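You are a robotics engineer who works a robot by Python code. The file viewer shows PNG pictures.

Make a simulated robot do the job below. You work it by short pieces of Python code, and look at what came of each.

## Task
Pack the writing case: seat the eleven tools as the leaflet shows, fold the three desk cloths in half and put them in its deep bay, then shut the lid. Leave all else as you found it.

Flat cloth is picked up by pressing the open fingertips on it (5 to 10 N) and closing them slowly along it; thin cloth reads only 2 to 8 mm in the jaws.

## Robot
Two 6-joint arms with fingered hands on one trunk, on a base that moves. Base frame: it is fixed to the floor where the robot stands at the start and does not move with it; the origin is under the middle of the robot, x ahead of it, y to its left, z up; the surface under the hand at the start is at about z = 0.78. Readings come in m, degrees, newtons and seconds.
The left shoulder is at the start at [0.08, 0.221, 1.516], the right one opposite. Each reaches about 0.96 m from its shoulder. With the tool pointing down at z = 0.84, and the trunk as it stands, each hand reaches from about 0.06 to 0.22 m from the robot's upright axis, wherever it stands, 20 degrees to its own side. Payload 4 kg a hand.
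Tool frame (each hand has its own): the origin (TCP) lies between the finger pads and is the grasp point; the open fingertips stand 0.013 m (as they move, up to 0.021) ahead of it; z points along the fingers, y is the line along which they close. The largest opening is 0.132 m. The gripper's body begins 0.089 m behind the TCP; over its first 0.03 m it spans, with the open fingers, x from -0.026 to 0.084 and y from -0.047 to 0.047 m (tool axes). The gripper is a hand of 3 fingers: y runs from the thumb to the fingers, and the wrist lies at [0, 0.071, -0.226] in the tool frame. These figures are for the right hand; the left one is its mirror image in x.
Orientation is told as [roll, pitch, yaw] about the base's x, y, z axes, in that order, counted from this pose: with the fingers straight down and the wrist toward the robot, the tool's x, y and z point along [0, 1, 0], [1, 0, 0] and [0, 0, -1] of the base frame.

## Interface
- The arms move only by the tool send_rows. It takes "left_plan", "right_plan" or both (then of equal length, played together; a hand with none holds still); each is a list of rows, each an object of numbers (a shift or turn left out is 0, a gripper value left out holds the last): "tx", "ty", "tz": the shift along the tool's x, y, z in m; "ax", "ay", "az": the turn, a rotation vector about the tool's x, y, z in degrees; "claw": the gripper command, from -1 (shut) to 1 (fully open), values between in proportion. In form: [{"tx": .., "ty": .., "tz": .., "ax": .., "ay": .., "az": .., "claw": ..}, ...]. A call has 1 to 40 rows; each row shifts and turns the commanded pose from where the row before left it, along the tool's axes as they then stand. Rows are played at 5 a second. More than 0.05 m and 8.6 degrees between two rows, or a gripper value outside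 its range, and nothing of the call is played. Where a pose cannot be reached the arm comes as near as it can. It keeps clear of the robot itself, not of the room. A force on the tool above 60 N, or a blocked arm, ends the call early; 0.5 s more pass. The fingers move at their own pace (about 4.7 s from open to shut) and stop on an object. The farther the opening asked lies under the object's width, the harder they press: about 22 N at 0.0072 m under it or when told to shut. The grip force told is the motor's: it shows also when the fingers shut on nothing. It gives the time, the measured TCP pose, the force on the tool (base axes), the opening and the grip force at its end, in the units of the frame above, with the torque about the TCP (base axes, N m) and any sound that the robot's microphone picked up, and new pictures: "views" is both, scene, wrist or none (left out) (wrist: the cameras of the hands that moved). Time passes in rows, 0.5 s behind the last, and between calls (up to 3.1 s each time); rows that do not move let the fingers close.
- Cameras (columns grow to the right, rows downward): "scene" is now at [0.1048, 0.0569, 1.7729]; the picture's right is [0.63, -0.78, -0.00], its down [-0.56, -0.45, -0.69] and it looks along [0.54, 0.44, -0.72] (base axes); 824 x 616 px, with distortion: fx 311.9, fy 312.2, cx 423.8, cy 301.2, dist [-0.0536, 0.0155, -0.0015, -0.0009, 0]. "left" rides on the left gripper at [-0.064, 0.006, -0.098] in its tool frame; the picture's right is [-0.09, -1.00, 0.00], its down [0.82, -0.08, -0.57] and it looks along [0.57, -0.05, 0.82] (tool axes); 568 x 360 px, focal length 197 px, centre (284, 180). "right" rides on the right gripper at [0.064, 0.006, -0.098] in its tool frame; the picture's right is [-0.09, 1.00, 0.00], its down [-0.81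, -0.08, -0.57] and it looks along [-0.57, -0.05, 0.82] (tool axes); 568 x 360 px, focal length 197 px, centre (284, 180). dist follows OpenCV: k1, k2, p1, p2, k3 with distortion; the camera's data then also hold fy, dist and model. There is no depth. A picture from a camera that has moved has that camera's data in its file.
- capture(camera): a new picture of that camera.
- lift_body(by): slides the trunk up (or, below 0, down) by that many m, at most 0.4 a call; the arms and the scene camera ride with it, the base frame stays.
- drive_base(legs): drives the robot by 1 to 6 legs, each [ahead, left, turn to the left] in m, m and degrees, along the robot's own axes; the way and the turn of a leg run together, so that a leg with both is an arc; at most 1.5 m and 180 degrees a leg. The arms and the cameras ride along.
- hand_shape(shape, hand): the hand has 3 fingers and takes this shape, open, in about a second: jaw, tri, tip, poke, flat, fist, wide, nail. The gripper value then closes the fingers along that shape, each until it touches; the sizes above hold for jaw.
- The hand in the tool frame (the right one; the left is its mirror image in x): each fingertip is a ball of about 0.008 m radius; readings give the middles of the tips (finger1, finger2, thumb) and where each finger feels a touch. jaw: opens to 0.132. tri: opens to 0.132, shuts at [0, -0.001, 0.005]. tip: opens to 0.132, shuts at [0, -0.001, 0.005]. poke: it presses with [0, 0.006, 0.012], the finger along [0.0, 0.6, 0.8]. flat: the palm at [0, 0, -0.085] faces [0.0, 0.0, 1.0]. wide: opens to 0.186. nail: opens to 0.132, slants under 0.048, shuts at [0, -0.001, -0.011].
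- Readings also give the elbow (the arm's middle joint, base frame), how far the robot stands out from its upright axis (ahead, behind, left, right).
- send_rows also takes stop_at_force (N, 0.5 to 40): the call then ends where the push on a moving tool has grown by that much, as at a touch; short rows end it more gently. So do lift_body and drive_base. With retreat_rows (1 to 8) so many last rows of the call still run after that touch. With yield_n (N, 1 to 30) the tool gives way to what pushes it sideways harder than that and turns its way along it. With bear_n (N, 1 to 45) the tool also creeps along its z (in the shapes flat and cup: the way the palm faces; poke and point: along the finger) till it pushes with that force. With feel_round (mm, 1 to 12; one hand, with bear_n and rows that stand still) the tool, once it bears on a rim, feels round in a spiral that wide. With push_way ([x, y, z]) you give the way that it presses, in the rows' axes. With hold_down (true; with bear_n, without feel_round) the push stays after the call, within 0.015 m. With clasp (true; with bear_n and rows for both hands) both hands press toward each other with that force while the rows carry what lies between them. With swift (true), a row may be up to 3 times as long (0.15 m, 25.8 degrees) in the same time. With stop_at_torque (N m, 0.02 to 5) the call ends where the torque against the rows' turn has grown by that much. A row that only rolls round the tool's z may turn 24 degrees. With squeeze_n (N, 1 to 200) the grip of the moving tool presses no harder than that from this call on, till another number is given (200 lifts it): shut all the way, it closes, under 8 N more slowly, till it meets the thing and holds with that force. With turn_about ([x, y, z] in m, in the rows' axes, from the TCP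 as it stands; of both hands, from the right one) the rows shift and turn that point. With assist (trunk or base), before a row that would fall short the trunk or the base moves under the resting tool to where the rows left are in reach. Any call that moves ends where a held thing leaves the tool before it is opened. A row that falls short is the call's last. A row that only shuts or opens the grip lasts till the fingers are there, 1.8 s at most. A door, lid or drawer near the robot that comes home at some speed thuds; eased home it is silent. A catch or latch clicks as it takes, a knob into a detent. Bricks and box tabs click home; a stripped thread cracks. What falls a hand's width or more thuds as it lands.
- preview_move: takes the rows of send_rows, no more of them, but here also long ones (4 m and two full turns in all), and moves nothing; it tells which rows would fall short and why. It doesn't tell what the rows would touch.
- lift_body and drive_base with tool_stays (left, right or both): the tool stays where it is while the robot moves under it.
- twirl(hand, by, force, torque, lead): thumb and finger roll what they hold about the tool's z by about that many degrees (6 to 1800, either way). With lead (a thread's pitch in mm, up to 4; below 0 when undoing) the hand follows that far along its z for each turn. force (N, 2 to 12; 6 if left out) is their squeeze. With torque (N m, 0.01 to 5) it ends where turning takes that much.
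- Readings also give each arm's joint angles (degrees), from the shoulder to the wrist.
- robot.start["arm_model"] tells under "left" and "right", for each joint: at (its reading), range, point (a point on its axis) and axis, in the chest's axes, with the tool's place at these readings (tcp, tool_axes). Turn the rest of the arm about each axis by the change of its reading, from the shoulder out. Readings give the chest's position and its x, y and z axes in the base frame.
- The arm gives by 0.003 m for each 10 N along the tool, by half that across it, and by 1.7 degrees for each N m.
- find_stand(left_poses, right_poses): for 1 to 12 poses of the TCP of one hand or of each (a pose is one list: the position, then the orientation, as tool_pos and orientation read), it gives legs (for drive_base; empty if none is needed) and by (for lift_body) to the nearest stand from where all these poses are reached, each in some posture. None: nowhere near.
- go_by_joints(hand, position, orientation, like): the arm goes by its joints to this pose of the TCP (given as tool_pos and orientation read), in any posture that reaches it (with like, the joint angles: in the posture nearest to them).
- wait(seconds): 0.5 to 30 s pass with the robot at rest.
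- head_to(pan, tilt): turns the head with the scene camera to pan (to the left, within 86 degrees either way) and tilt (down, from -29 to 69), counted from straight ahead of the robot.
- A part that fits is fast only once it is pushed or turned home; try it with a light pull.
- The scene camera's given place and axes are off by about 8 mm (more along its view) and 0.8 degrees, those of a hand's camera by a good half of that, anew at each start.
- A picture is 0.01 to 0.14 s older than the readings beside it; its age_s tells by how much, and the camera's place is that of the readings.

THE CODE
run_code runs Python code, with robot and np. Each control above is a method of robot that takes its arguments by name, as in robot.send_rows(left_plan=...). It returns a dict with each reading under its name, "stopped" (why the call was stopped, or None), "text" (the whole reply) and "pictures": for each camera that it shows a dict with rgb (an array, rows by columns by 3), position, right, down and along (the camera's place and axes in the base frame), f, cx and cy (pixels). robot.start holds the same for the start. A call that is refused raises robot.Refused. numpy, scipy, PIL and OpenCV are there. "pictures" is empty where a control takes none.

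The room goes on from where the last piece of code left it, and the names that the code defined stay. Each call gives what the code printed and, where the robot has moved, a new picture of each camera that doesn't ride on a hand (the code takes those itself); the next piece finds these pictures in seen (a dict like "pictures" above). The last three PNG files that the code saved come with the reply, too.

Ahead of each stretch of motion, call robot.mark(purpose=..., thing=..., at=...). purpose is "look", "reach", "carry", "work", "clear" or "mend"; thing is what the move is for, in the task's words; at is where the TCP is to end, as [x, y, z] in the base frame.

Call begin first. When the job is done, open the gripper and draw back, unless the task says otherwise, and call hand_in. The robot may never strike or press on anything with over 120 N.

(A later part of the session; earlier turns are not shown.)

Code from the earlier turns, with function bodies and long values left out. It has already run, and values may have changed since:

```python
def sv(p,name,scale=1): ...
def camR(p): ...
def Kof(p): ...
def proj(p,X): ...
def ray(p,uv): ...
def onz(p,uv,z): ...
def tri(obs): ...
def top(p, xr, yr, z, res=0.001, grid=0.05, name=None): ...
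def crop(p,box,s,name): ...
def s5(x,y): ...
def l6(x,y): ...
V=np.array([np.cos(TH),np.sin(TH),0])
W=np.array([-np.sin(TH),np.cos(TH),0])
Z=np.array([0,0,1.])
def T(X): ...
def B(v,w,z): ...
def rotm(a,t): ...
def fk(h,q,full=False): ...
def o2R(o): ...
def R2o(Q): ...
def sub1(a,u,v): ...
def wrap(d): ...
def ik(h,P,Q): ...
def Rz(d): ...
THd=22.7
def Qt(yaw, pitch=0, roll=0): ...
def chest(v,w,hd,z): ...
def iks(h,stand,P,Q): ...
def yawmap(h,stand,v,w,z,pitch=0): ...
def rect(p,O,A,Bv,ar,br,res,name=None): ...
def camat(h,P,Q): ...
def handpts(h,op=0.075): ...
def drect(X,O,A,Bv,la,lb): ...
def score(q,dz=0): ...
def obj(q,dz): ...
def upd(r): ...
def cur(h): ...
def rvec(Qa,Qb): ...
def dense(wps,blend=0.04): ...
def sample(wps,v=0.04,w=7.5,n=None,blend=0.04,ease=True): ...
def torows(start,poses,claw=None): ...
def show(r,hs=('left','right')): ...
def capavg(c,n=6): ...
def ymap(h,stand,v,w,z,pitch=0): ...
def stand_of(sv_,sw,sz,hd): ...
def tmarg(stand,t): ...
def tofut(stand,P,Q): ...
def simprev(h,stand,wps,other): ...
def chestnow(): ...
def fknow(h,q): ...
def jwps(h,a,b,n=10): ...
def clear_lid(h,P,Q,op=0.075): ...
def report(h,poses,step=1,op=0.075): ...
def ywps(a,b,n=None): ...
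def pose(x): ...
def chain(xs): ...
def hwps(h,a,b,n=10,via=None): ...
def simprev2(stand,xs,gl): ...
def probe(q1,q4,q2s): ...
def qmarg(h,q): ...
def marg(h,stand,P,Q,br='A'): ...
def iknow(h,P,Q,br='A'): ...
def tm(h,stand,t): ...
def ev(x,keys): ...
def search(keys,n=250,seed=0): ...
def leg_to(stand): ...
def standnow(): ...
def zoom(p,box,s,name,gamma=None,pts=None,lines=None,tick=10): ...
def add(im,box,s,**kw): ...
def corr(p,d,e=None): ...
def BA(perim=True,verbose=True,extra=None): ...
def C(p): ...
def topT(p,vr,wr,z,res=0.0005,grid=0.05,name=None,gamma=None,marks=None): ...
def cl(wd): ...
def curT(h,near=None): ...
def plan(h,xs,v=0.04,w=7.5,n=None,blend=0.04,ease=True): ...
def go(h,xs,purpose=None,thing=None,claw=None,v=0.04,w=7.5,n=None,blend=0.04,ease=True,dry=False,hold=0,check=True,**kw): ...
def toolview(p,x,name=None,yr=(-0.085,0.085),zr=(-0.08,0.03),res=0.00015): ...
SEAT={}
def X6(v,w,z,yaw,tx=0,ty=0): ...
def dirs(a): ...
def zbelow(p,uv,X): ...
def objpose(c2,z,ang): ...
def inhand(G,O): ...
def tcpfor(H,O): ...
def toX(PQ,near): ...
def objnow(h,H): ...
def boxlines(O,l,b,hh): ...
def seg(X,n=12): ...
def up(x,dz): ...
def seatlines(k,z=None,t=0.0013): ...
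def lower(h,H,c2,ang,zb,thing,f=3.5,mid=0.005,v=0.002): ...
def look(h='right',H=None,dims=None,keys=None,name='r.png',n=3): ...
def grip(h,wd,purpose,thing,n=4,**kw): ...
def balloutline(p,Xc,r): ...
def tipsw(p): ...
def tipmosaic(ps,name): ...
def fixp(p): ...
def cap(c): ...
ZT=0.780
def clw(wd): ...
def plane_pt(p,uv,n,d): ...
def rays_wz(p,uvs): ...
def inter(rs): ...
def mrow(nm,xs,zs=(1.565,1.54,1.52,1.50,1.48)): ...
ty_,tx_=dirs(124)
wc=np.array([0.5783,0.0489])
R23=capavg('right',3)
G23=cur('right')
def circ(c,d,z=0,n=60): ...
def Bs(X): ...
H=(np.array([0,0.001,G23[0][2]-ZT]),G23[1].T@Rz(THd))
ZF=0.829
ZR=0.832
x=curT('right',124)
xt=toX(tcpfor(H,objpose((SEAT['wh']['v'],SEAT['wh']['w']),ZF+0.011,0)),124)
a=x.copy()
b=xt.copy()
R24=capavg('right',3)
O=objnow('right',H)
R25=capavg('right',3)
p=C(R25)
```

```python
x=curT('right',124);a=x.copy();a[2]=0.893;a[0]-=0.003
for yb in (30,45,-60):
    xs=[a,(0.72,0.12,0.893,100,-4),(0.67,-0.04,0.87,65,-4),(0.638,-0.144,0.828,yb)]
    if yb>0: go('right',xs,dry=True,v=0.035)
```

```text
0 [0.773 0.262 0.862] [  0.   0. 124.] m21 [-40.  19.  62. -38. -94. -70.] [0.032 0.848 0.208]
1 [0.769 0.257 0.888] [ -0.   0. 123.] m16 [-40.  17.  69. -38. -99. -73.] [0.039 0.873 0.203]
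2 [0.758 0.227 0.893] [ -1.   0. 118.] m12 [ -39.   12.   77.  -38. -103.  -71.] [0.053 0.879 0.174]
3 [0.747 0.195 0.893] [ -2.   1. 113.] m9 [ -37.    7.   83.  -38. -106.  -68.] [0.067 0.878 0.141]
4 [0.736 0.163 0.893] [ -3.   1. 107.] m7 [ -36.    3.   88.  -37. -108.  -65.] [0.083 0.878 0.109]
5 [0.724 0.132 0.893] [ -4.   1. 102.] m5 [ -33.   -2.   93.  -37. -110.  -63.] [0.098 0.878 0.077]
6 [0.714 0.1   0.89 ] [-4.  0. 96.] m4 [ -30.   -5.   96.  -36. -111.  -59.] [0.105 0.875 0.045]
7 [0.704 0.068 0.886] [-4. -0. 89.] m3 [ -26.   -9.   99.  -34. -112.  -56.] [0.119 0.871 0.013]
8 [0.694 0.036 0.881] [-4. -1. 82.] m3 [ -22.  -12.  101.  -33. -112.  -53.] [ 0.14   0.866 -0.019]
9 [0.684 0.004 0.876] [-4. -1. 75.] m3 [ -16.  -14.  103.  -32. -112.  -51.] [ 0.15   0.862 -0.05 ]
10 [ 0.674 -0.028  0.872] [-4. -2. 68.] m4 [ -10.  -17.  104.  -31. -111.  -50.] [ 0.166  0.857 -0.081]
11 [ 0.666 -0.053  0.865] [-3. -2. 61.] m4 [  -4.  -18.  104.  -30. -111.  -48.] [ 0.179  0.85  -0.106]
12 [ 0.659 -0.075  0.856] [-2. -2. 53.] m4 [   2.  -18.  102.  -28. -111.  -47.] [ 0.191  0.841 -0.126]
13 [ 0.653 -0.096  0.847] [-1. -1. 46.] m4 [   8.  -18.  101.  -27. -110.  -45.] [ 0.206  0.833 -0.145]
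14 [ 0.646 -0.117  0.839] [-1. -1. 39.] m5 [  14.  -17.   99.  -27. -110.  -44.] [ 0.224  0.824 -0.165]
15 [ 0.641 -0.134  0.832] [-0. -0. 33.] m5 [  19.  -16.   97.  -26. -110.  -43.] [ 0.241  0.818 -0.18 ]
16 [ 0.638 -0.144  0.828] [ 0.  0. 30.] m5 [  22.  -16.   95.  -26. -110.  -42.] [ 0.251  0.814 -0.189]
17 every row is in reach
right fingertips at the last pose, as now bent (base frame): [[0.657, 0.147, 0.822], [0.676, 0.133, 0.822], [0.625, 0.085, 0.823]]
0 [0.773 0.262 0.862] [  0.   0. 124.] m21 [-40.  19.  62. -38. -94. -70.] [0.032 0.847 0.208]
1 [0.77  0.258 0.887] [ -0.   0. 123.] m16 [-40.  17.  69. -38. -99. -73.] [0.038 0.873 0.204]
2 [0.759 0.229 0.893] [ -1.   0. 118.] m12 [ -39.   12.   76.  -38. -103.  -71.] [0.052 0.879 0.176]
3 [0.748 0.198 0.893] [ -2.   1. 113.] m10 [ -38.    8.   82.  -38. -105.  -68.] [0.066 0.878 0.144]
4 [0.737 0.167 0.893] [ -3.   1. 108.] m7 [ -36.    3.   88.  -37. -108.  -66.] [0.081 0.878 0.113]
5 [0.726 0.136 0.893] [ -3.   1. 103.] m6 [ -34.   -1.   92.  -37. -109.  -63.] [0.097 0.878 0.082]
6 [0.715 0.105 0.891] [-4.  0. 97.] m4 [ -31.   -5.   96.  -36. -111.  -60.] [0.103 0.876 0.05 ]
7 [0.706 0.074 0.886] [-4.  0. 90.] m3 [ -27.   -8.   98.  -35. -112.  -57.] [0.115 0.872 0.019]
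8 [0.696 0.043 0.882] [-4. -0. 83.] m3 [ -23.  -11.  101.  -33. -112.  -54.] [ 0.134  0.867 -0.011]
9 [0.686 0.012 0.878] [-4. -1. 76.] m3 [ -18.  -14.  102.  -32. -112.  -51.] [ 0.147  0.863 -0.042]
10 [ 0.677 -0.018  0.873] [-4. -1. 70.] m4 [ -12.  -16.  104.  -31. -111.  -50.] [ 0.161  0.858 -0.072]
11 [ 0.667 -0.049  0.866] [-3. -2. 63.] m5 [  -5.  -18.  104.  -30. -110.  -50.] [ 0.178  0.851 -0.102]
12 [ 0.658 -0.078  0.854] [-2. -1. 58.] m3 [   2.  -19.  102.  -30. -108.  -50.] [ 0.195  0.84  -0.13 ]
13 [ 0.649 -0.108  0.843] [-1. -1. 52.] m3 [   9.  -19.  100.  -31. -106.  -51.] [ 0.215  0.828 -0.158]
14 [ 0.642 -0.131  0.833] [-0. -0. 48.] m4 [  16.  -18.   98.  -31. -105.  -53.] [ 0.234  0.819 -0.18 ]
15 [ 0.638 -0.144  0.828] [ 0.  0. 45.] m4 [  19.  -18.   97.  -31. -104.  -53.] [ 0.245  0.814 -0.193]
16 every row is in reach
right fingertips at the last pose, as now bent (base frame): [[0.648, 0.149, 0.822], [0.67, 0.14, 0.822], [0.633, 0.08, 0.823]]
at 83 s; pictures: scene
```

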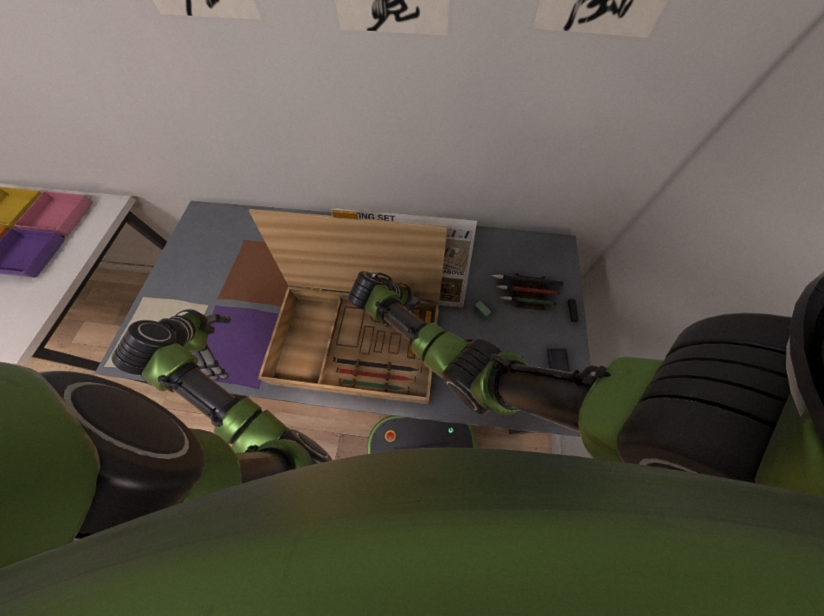

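```python
xs=[a,(0.72,0.12,0.893,103,-4),(0.67,-0.04,0.87,68,-4),(0.638,-0.144,0.832,40)]
r=go('right',xs,'reach','blue water dropper',v=0.035,claw=lambda i,n: None if i<2 else cl(0.06))
R26=capavg('right',3);p=C(R26)
zoom(p,(0,0,568,360),2.5,'r.png',gamma=(200,0.7),lines=[Bs(circ((0.638,-0.144),0.044,0.780)),Bs(circ((0.638,-0.144),0.044,0.797)),Bs(circ((0.638,-0.144),0.009,0.811))])
zoom(p,(220,80,350,210),8,'l.png',gamma=(200,0.6),lines=[Bs(circ((0.638,-0.144),0.044,0.780)),Bs(circ((0.638,-0.144),0.044,0.797)),Bs(circ((0.638,-0.144),0.009,0.811))])
```

```text
t=86.6 stopped=None
  right [ 0.6395 -0.1459  0.8321] ori(tab) [ 0.2 -0.2 40.3] F [ 0.3 -0.9 -0.1] w 0.0597 g 0.1 q [19.8, -17.0, 0.0, 96.9, -29.8, -106.6, -50.2]
   > right joints allow a turn about the tool's z of: [20.0, -50.0]
at 87 s; pictures: scene, r.png, l.png
```

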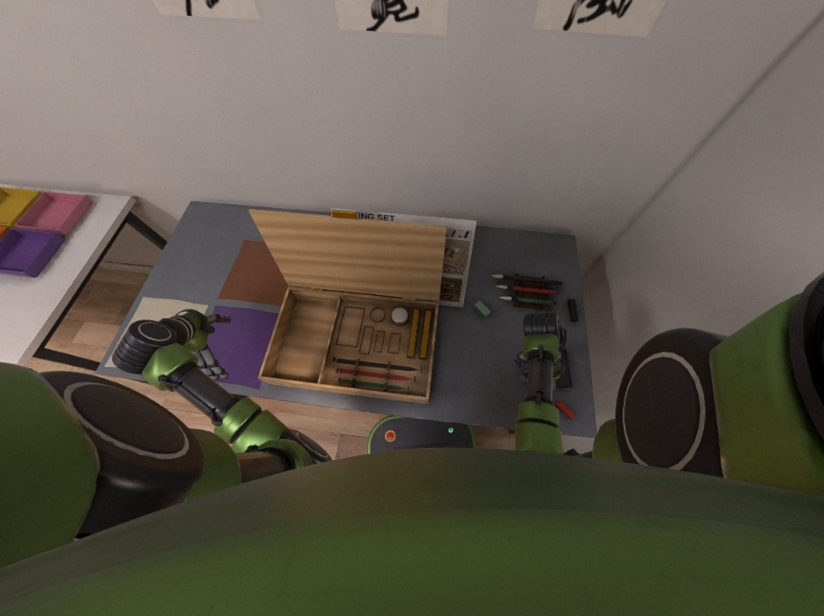

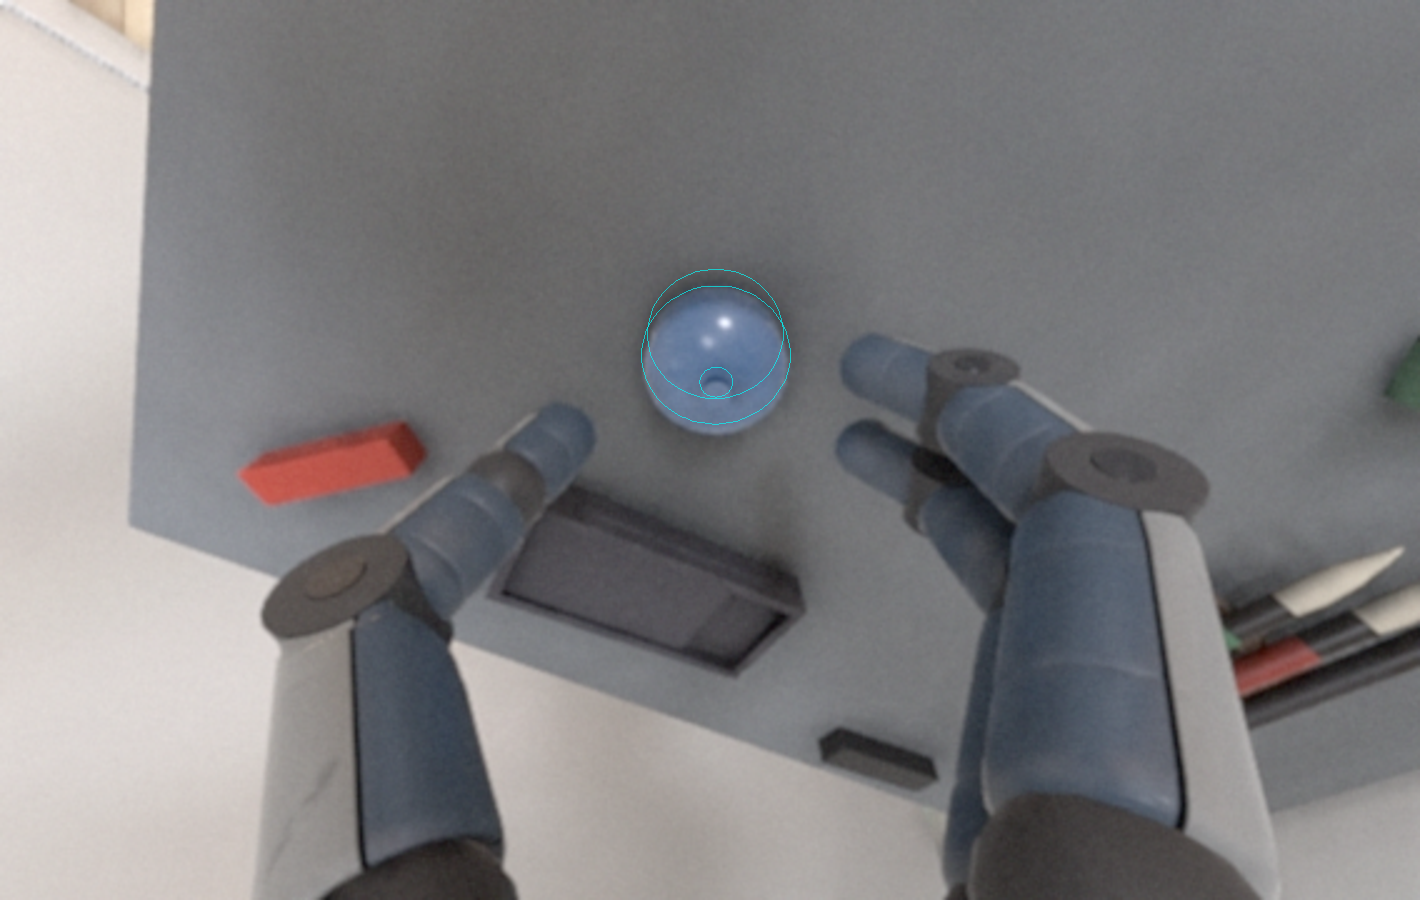

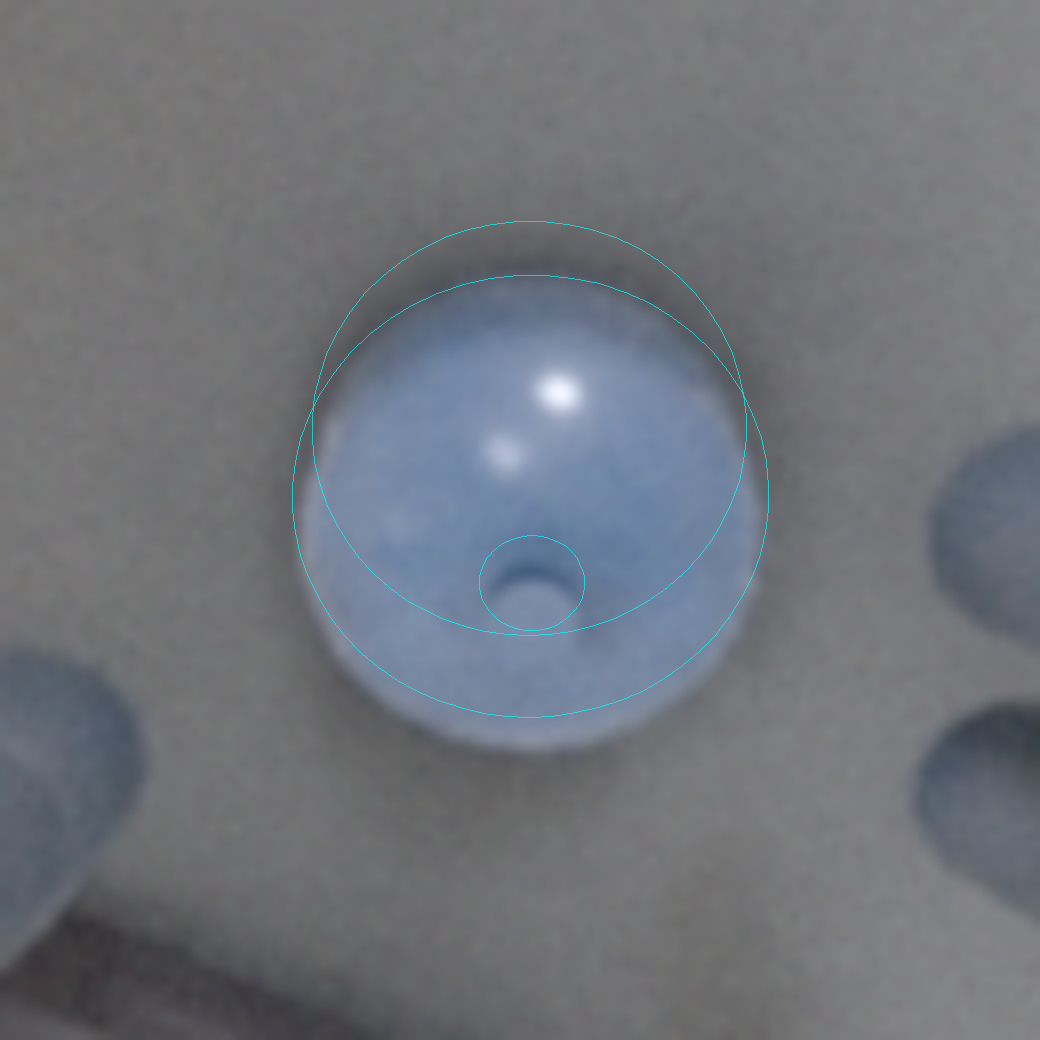

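```python
import inspect
p=capavg('right',3)
a=np.linspace(0,2*np.pi,60)
def ring(c,d,z): return np.array([B(c[0]+d/2*np.cos(u),c[1]+d/2*np.sin(u),z) for u in a])
zoom(C(p),(0,0,568,360),2.5,'r.png',gamma=(220,0.8),lines=[ring((0.640,-0.1463),0.043,0.797)],pts=np.array([B(0.640,-0.1463,0.811)]))
s=capavg('scene',3)
zoom(C(s),(0,0,824,616),1.7,'s.png')
l=capavg('left',3)
zoom(C(l),(0,0,568,360),2.2,'l.png',gamma=(220,0.8),lines=sum([seatlines(k) for k in SEAT],[]))
print(curT('right',40))
```

```text
[ 0.63953503 -0.1459023   0.8321     40.30029206 -0.02317501  0.2818914 ]
at 87 s; pictures: r.png, s.png, l.png
```

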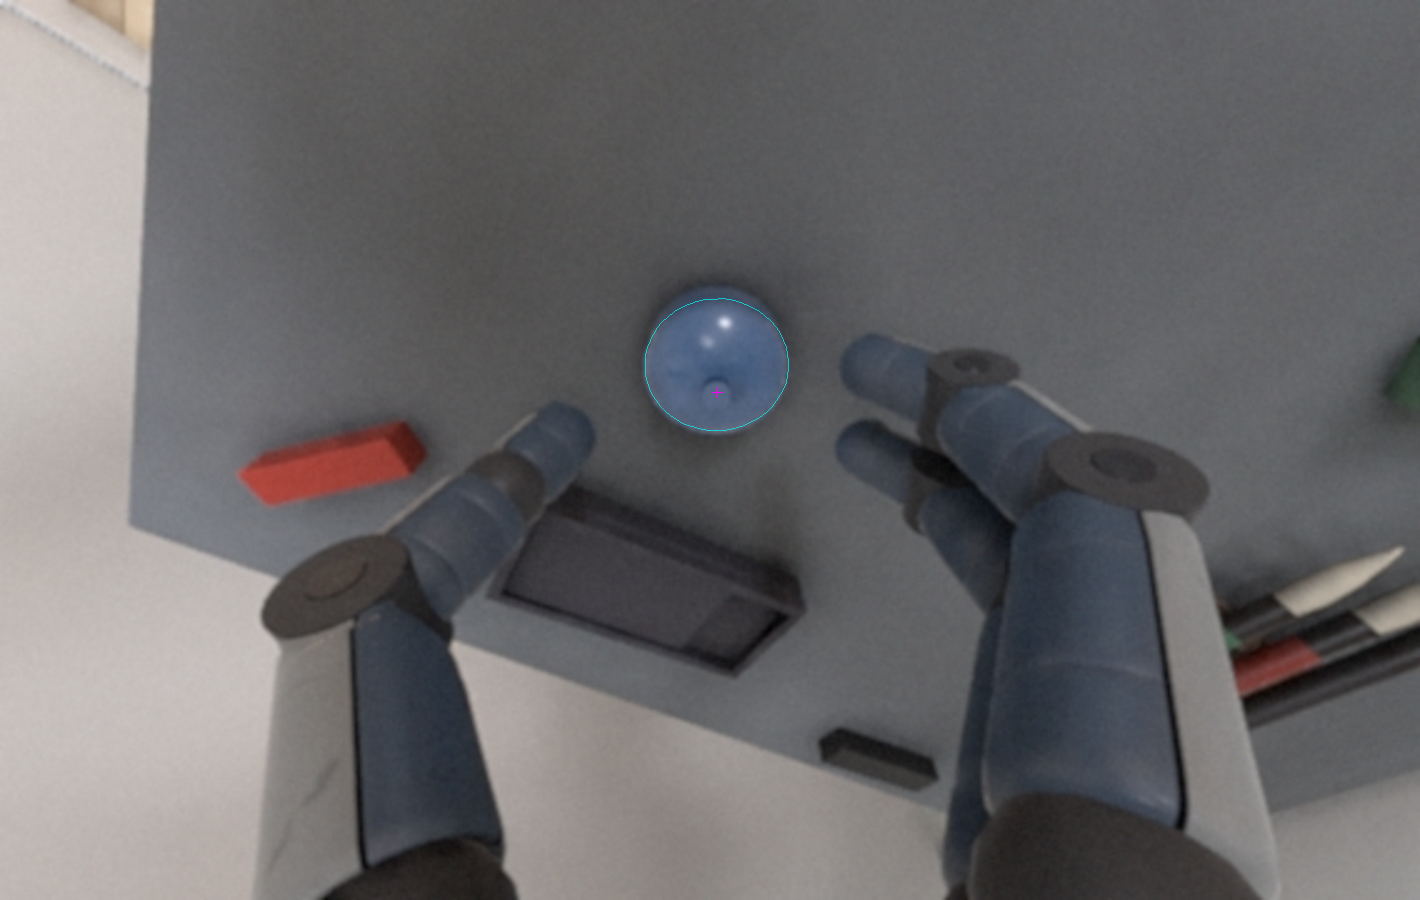

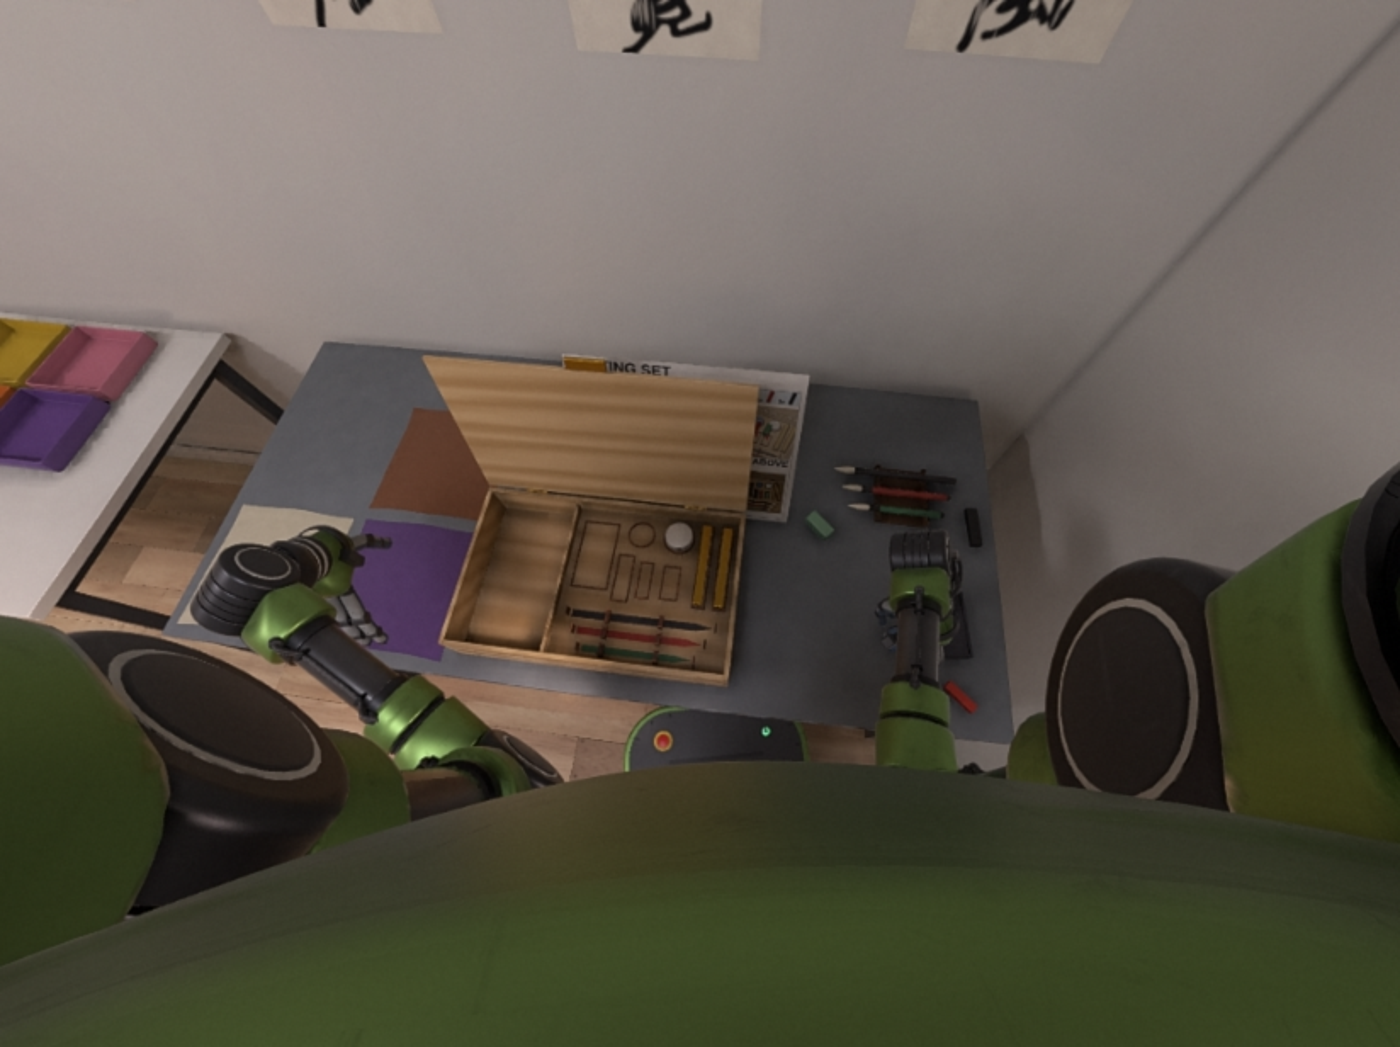

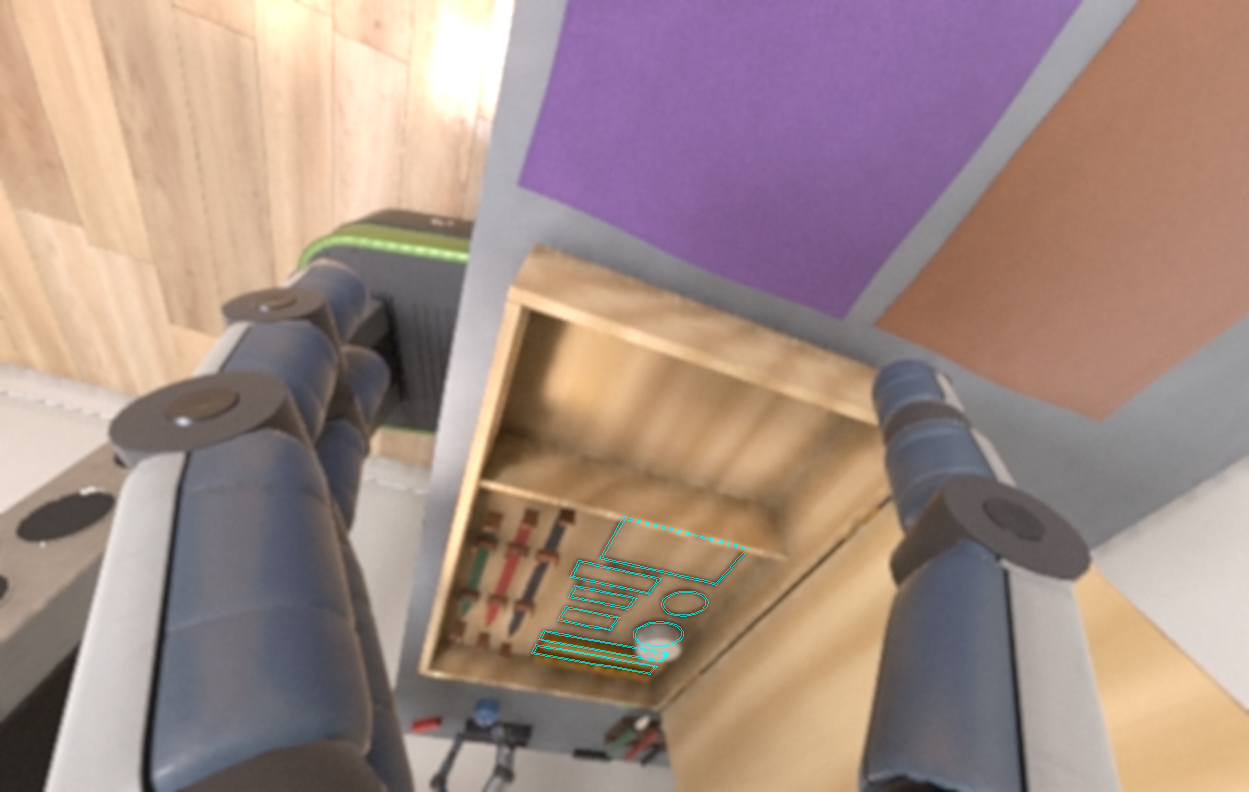

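```python
r=go('right',[(0.640,-0.1463,0.7975,40)],'reach','blue water dropper',claw=cl(0.056),v=0.014)
r=grip('right',0,'reach','blue water dropper',n=4,squeeze_n=12)
p=capavg('right',3)
zoom(C(p),(150,40,450,260),4.5,'r.png',gamma=(220,0.8),lines=[ring((0.640,-0.1463),0.043,0.797),ring((0.640,-0.1463),0.040,0.780)],pts=np.array([B(0.640,-0.1463,0.811)]))
```

```text
t=88.1 stopped=None
  right [ 0.6394 -0.1464  0.7967] ori(tab) [-0.2  0.2 39.8] F [-0.1 -0.5  0. ] w 0.0557 g 0.1 q [19.5, -15.2, 0.0, 89.1, -29.2, -101.8, -46.3]
   > right joints allow a turn about the tool's z of: [170.0, -60.0]
t=90.1 stopped=None
  right [ 0.6393 -0.1464  0.7967] ori(tab) [-0.2  0.2 39.8] F [-0.2 -0.9  0.2] w 0.0339 g 12.4 q [19.5, -15.2, 0.0, 89.1, -29.2, -101.8, -46.3]
   > left_mean force: [-0.36, 0.35, 1.13]
   > right_mean force: [0.15, -0.7, 0.13]
   > right_touch: [[0.0081, 0.0196, 0.0056], [-0.0087, 0.0192, 0.0068], [0.0003, -0.0191, 0.0039]]
   > right joints allow a turn about the tool's z of: [170.0, -60.0]
[[0.0125, 0.0242, 0.0054], [-0.0116, 0.025, 0.0054], [0.0002, -0.0258, 0.0042]]
at 90 s; pictures: scene, r.png
```

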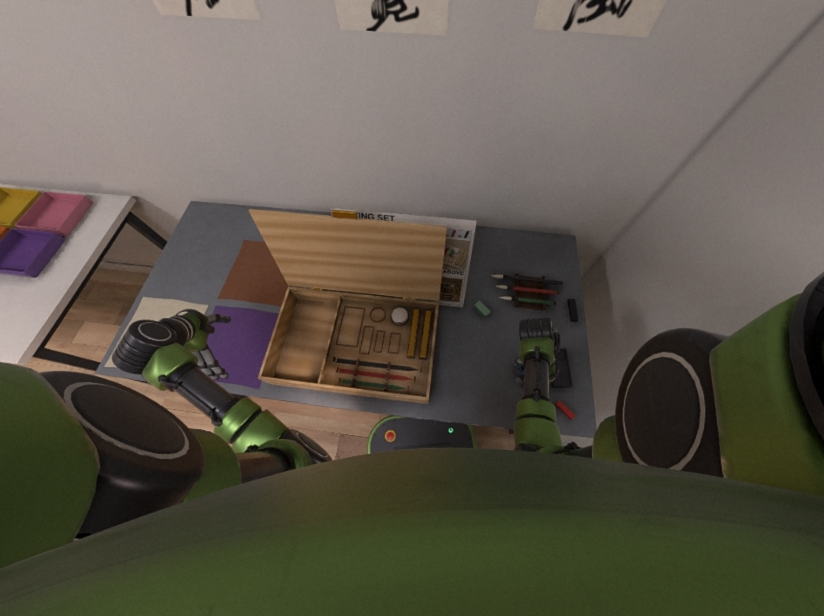

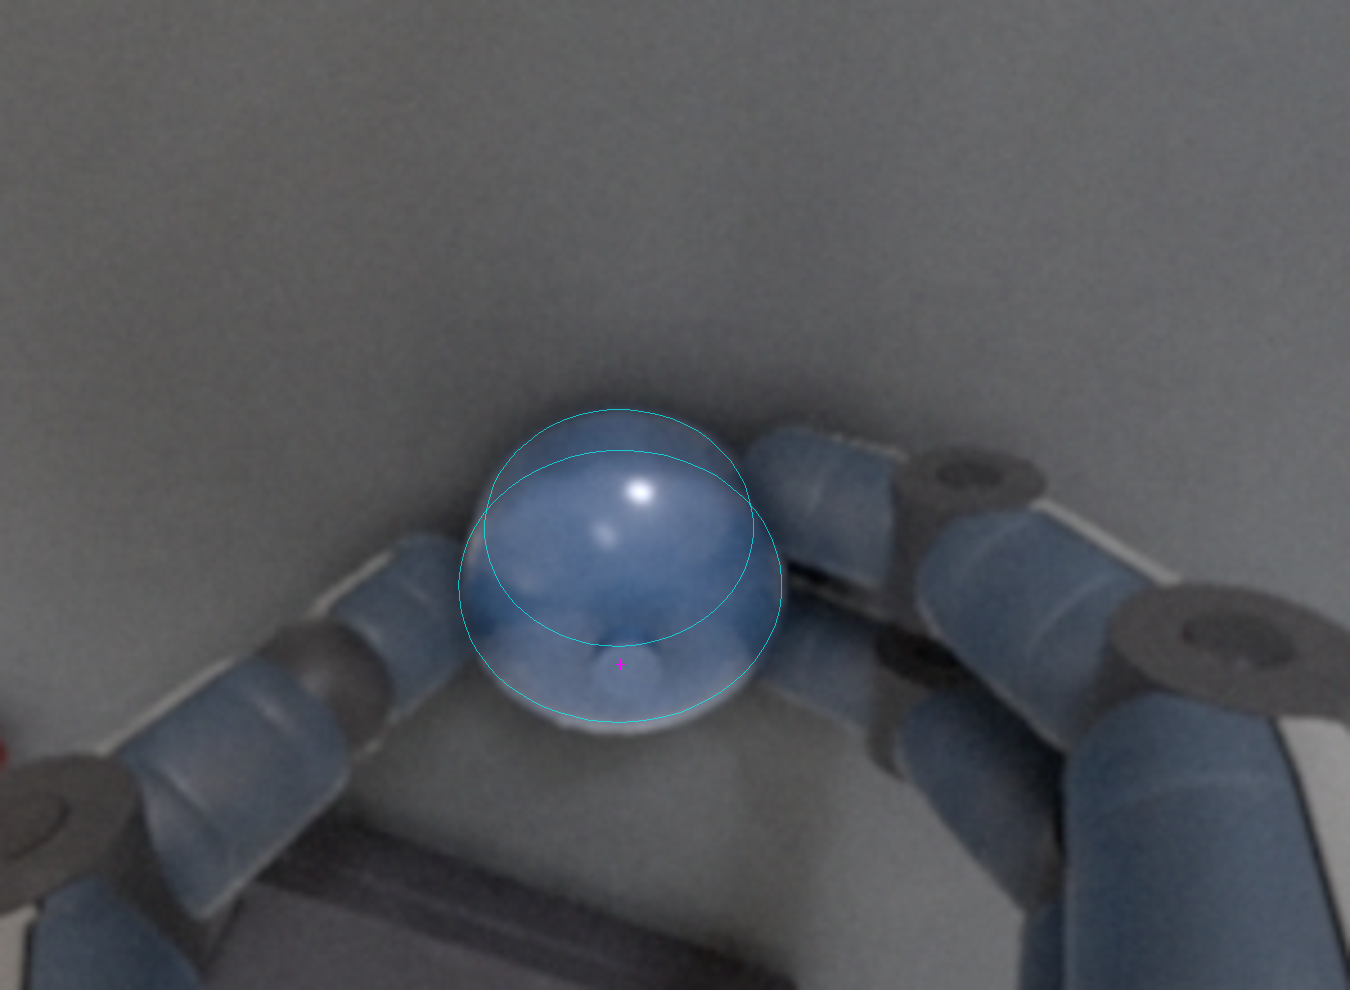

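```python
Hd=inhand(cur('right'),objpose((0.6402,-0.1466),0.780,40));print(Hd[0])
sd=SEAT['bl']
xs=toX(tcpfor(Hd,objpose((sd['v'],sd['w']-0.0004),ZF+0.012,118)),118);print(xs)
path=[(0.642,-0.14,0.83,43),(0.67,-0.04,0.88,68,-4),(0.72,0.12,0.902,100,-4),(0.762,0.30,0.902,116,-1),(xs[0],xs[1],0.885,118),xs]
ps=go('right',path,dry=True,v=0.035)
```

```text
[-0.00067252  0.00056608  0.01670058]
[  0.77279036   0.33290998   0.8577     117.80054627  -0.2701937   -0.08363765]
0 [ 0.64  -0.144  0.812] [-0.  0. 41.] m6 [  19.  -16.   93.  -30. -104.  -49.] [ 0.241  0.798 -0.191]
1 [ 0.645 -0.13   0.834] [-0. -0. 45.] m5 [  15.  -17.   98.  -30. -106.  -51.] [ 0.231  0.82  -0.179]
2 [ 0.653 -0.101  0.849] [-1. -1. 53.] m4 [   8.  -18.  101.  -31. -108.  -51.] [ 0.209  0.835 -0.152]
3 [ 0.661 -0.072  0.864] [-2. -1. 60.] m6 [  -0.  -19.  104.  -31. -109.  -51.] [ 0.192  0.849 -0.124]
4 [ 0.669 -0.043  0.878] [-4. -1. 67.] m4 [  -7.  -18.  106.  -32. -111.  -52.] [ 0.178  0.863 -0.096]
5 [ 0.679 -0.011  0.884] [-4. -1. 74.] m3 [ -14.  -16.  105.  -32. -112.  -53.] [ 0.161  0.87  -0.065]
6 [0.689 0.021 0.888] [-4. -1. 80.] m2 [ -20.  -13.  104.  -33. -113.  -54.] [ 0.148  0.874 -0.033]
7 [0.699 0.054 0.893] [-4. -0. 87.] m2 [ -25.  -10.  102.  -35. -113.  -56.] [ 0.133  0.878 -0.001]
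8 [0.709 0.086 0.897] [-4.  0. 93.] m3 [ -29.   -7.   99.  -36. -112.  -59.] [0.113 0.882 0.031]
9 [0.719 0.118 0.901] [-4.  1. 99.] m3 [ -32.   -3.   96.  -37. -112.  -62.] [0.101 0.886 0.064]
10 [0.727 0.152 0.902] [ -3.   1. 103.] m4 [ -35.    1.   92.  -37. -111.  -63.] [0.095 0.887 0.097]
11 [0.735 0.185 0.902] [ -3.   1. 106.] m4 [ -38.    5.   86.  -37. -111.  -63.] [0.086 0.887 0.13 ]
12 [0.743 0.218 0.902] [ -2.   1. 109.] m5 [ -40.   10.   80.  -37. -110.  -63.] [0.078 0.887 0.164]
13 [0.751 0.251 0.902] [ -2.   1. 112.] m7 [ -42.   15.   74.  -36. -108.  -63.] [0.069 0.887 0.198]
14 [0.758 0.285 0.902] [ -1.   0. 115.] m9 [ -43.   20.   66.  -36. -106.  -63.] [0.06  0.887 0.231]
15 [0.767 0.316 0.894] [ -0.   0. 117.] m14 [ -44.   27.   55.  -35. -101.  -62.] [0.049 0.879 0.264]
16 [0.773 0.333 0.873] [ -0.   0. 118.] m17 [-45.  32.  42. -34. -95. -58.] [0.041 0.859 0.28 ]
17 [0.773 0.333 0.858] [ -0.   0. 118.] m12 [-45.  35.  35. -34. -91. -56.] [0.038 0.844 0.28 ]
18 every row is in reach
right fingertips at the last pose, as now bent (base frame): [[0.557, 0.613, 0.853], [0.572, 0.631, 0.853], [0.603, 0.59, 0.854]]
at 90 s; pictures: scene
```

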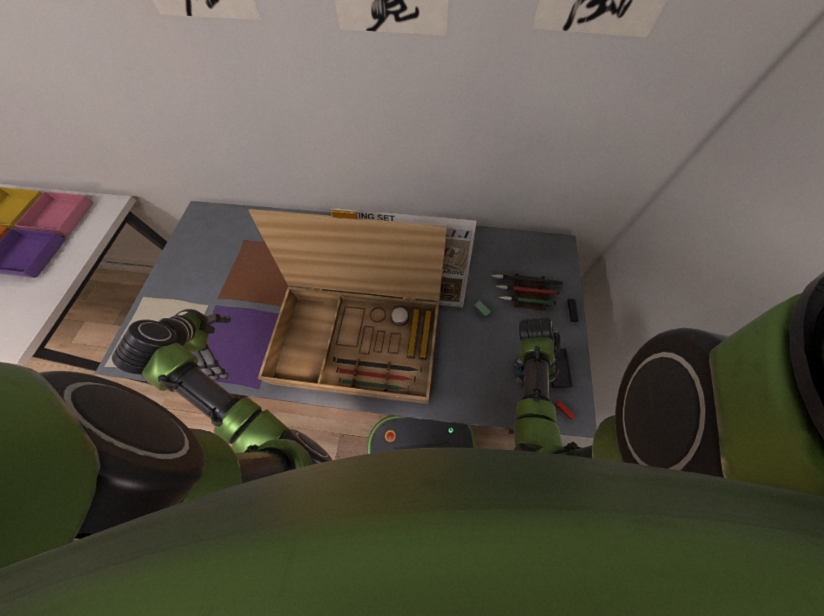

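```python
r=go('right',path,'carry','blue water dropper',v=0.035)
p=capavg('right',3)
O=objnow('right',Hd);print(T(O[0]))
c=T(O[0])
zoom(C(p),(130,20,450,260),4.2,'r.png',gamma=(220,0.8),lines=seatlines('bl')+seatlines('st')+seatlines('bk')+seatlines('rd')+[ring(c[:2],0.040,c[2]),ring(c[:2],0.043,c[2]+0.017)])
zoom(C(p),(130,20,450,260),4.2,'r2.png',gamma=(220,0.8))
```

```text
t=94.2 stopped=None
  right [0.7721 0.3333 0.8585] ori(tab) [  0.    0.1 118.1] F [-0.5 -0.9  0. ] w 0.0339 g 12.3 q [-45.3, 33.2, 0.0, 37.8, -34.4, -92.5, -55.9]
   > right_touch: [[0.0082, 0.0204, 0.0065], [-0.008, 0.0192, 0.0059], [0.0002, -0.0192, 0.0038]]
   > right joints allow a turn about the tool's z of: [20.0, -100.0]
[0.7725 0.334  0.8418]
at 94 s; pictures: scene, r.png, r2.png
```

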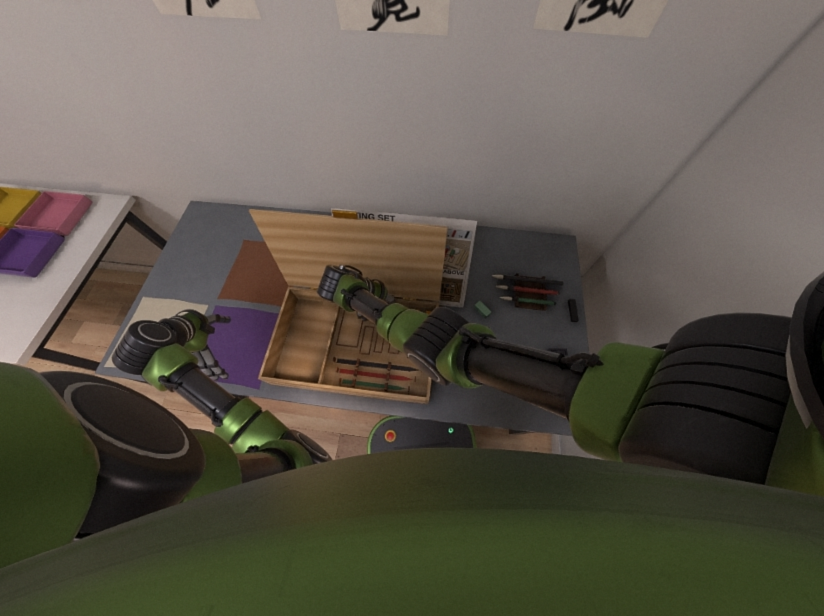

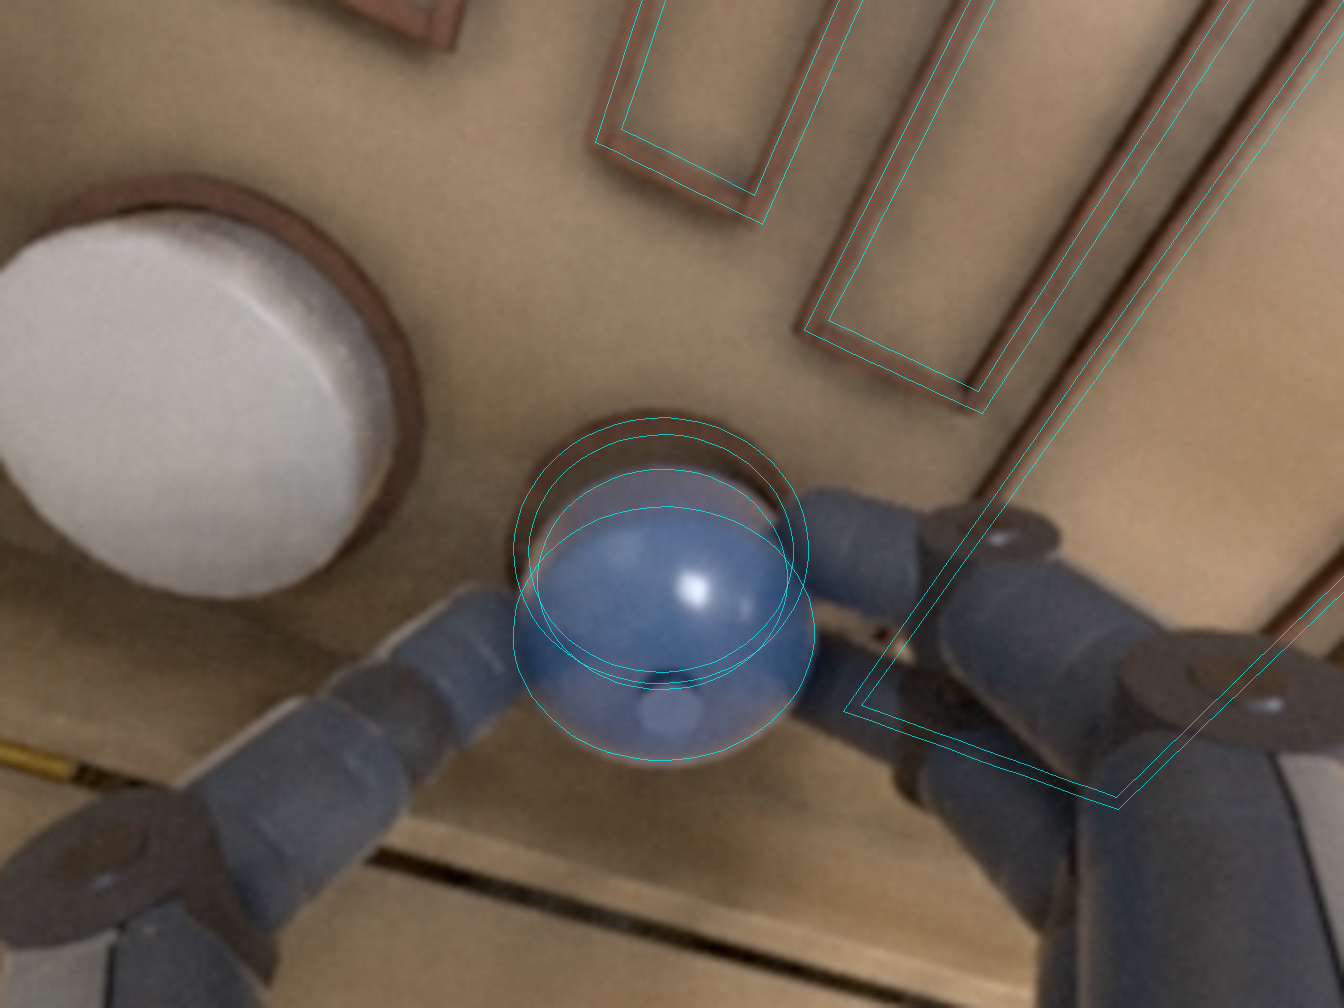

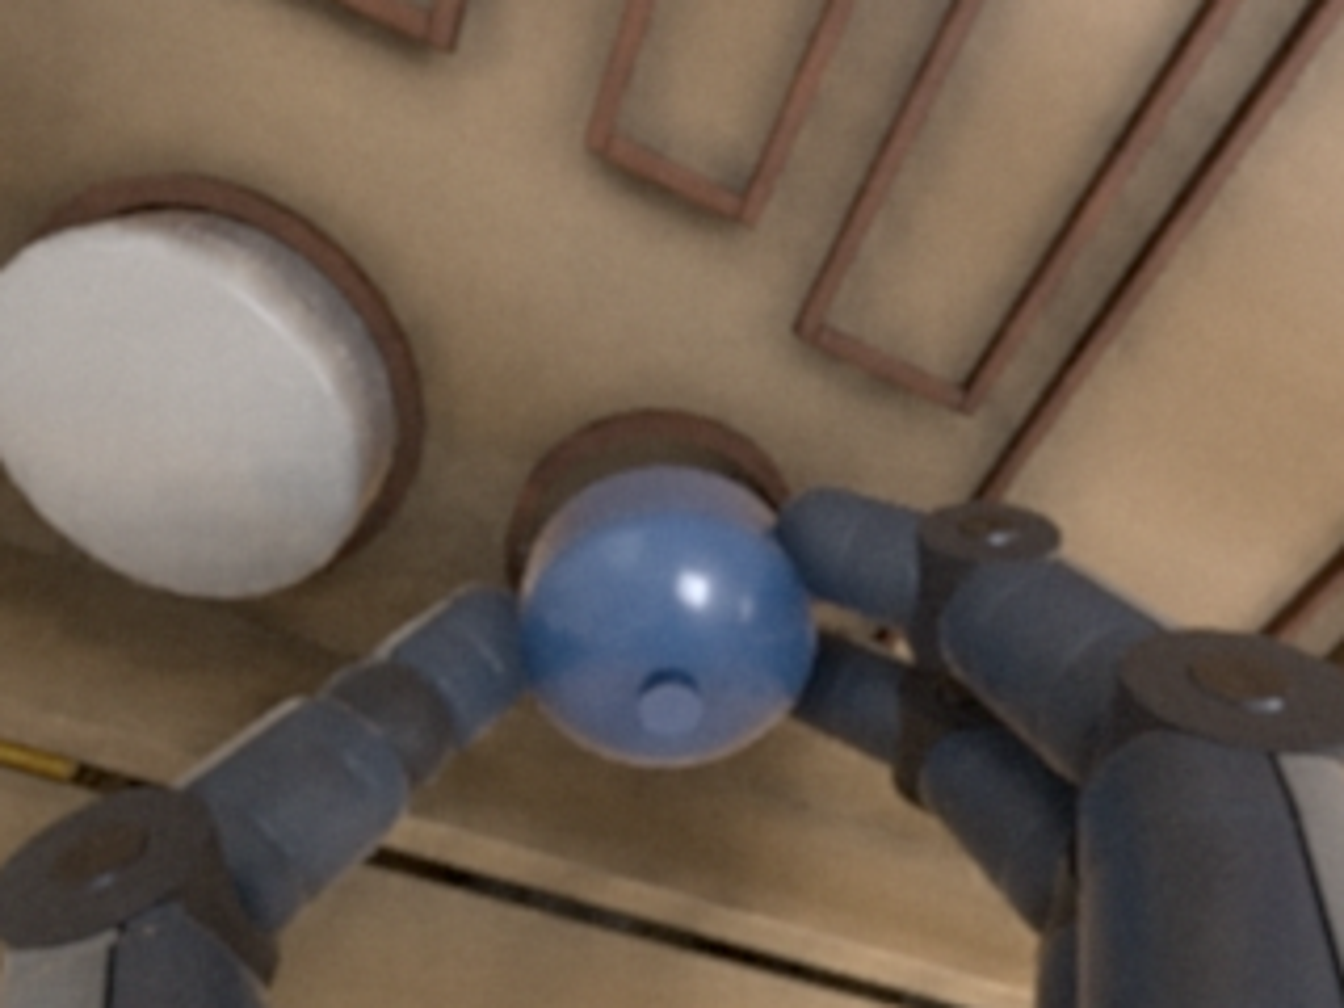

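```python
mk=[np.array([T(x)[:2] for x in ln]) for k in ('bl','wh','st','bk','rd','gn') for ln in seatlines(k)]
I=topT(C(p),(0.64,0.82),(0.22,0.42),ZR,res=0.00016,grid=0.01,name='t.png',gamma=(200,0.8),marks=mk)
```

```text
at 94 s; pictures: t.png
```

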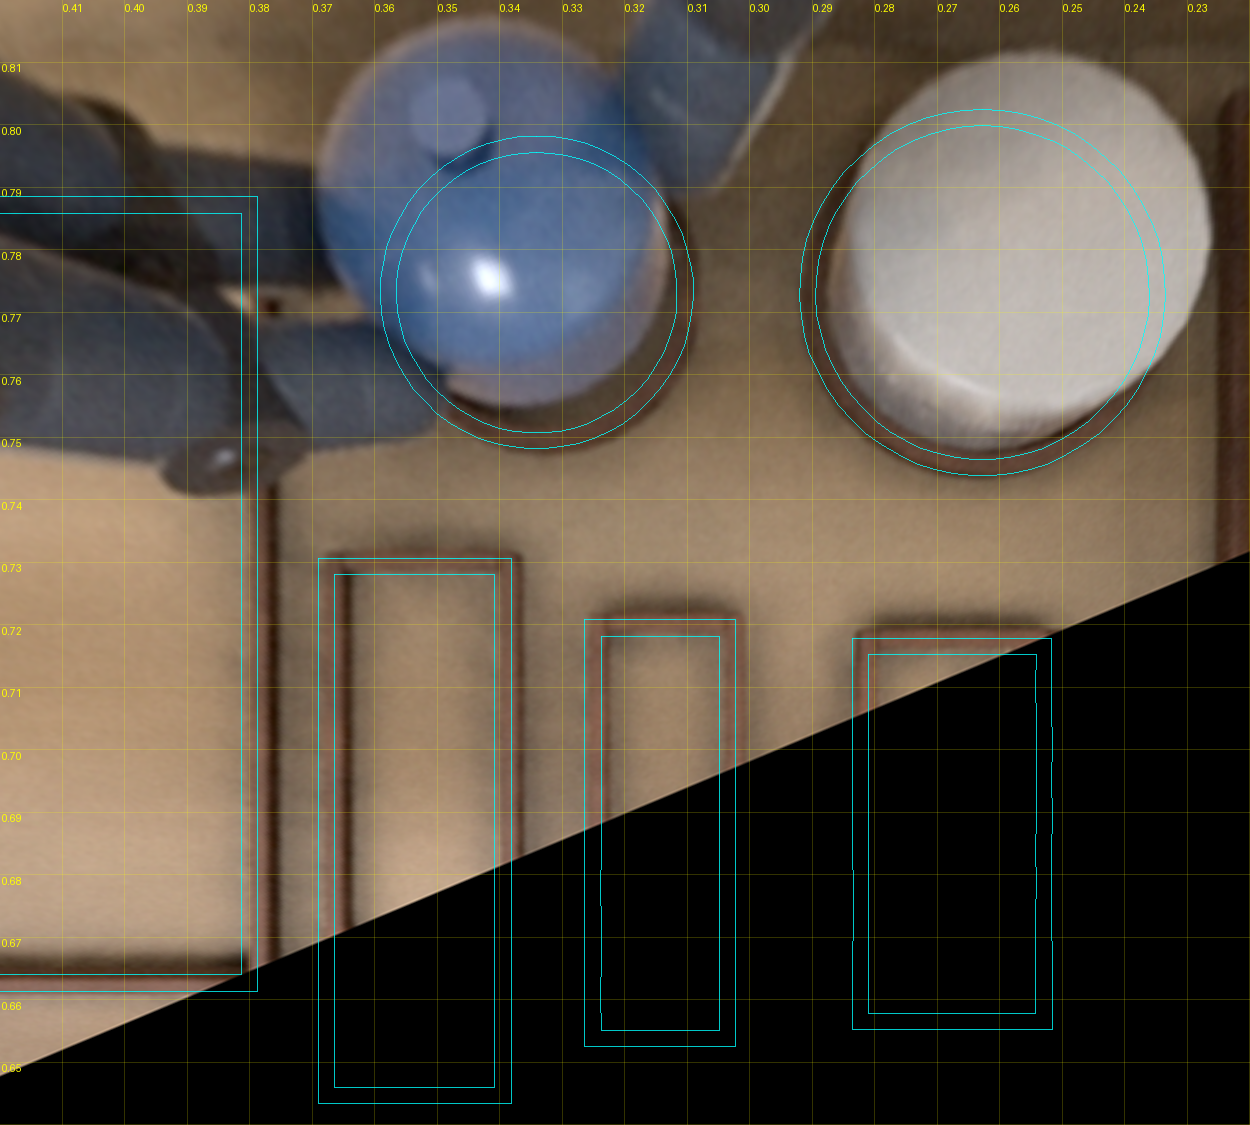

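```python
r=lower('right',Hd,(0.7737,0.3330),118,ZF,'blue water dropper')
p=capavg('right',3)
zoom(C(p),(130,20,450,260),4.2,'r2.png',gamma=(220,0.8))
```

```text
t=96.2 stopped=stopped in row 6 (right hand): the force on the tool changed by as much as was asked; the commanded pose now lies on the row's line, as far along as the tool got
  right [0.7741 0.3335 0.8463] ori(tab) [ -0.4   0.2 117.7] F [-0.6 -0.3  1.2] w 0.0339 g 11.9 q [-45.2, 35.6, 0.0, 31.3, -34.5, -89.1, -53.0]
   > right_touch: [[0.0091, 0.0202, 0.0065], [-0.0087, 0.0195, 0.0045], [-0.0002, -0.0205, 0.0039]]
   > right joints allow a turn about the tool's z of: [10.0, -100.0]
   > stopped in row 6 (right hand): the force on the tool changed by as much as was asked; the commanded pose now lies on the row's line, as far along as the tool got
6 rows; object [0.7745 0.3343 0.8296] [ -0.2   0.  117.9]
at 96 s; pictures: scene, r2.png
```

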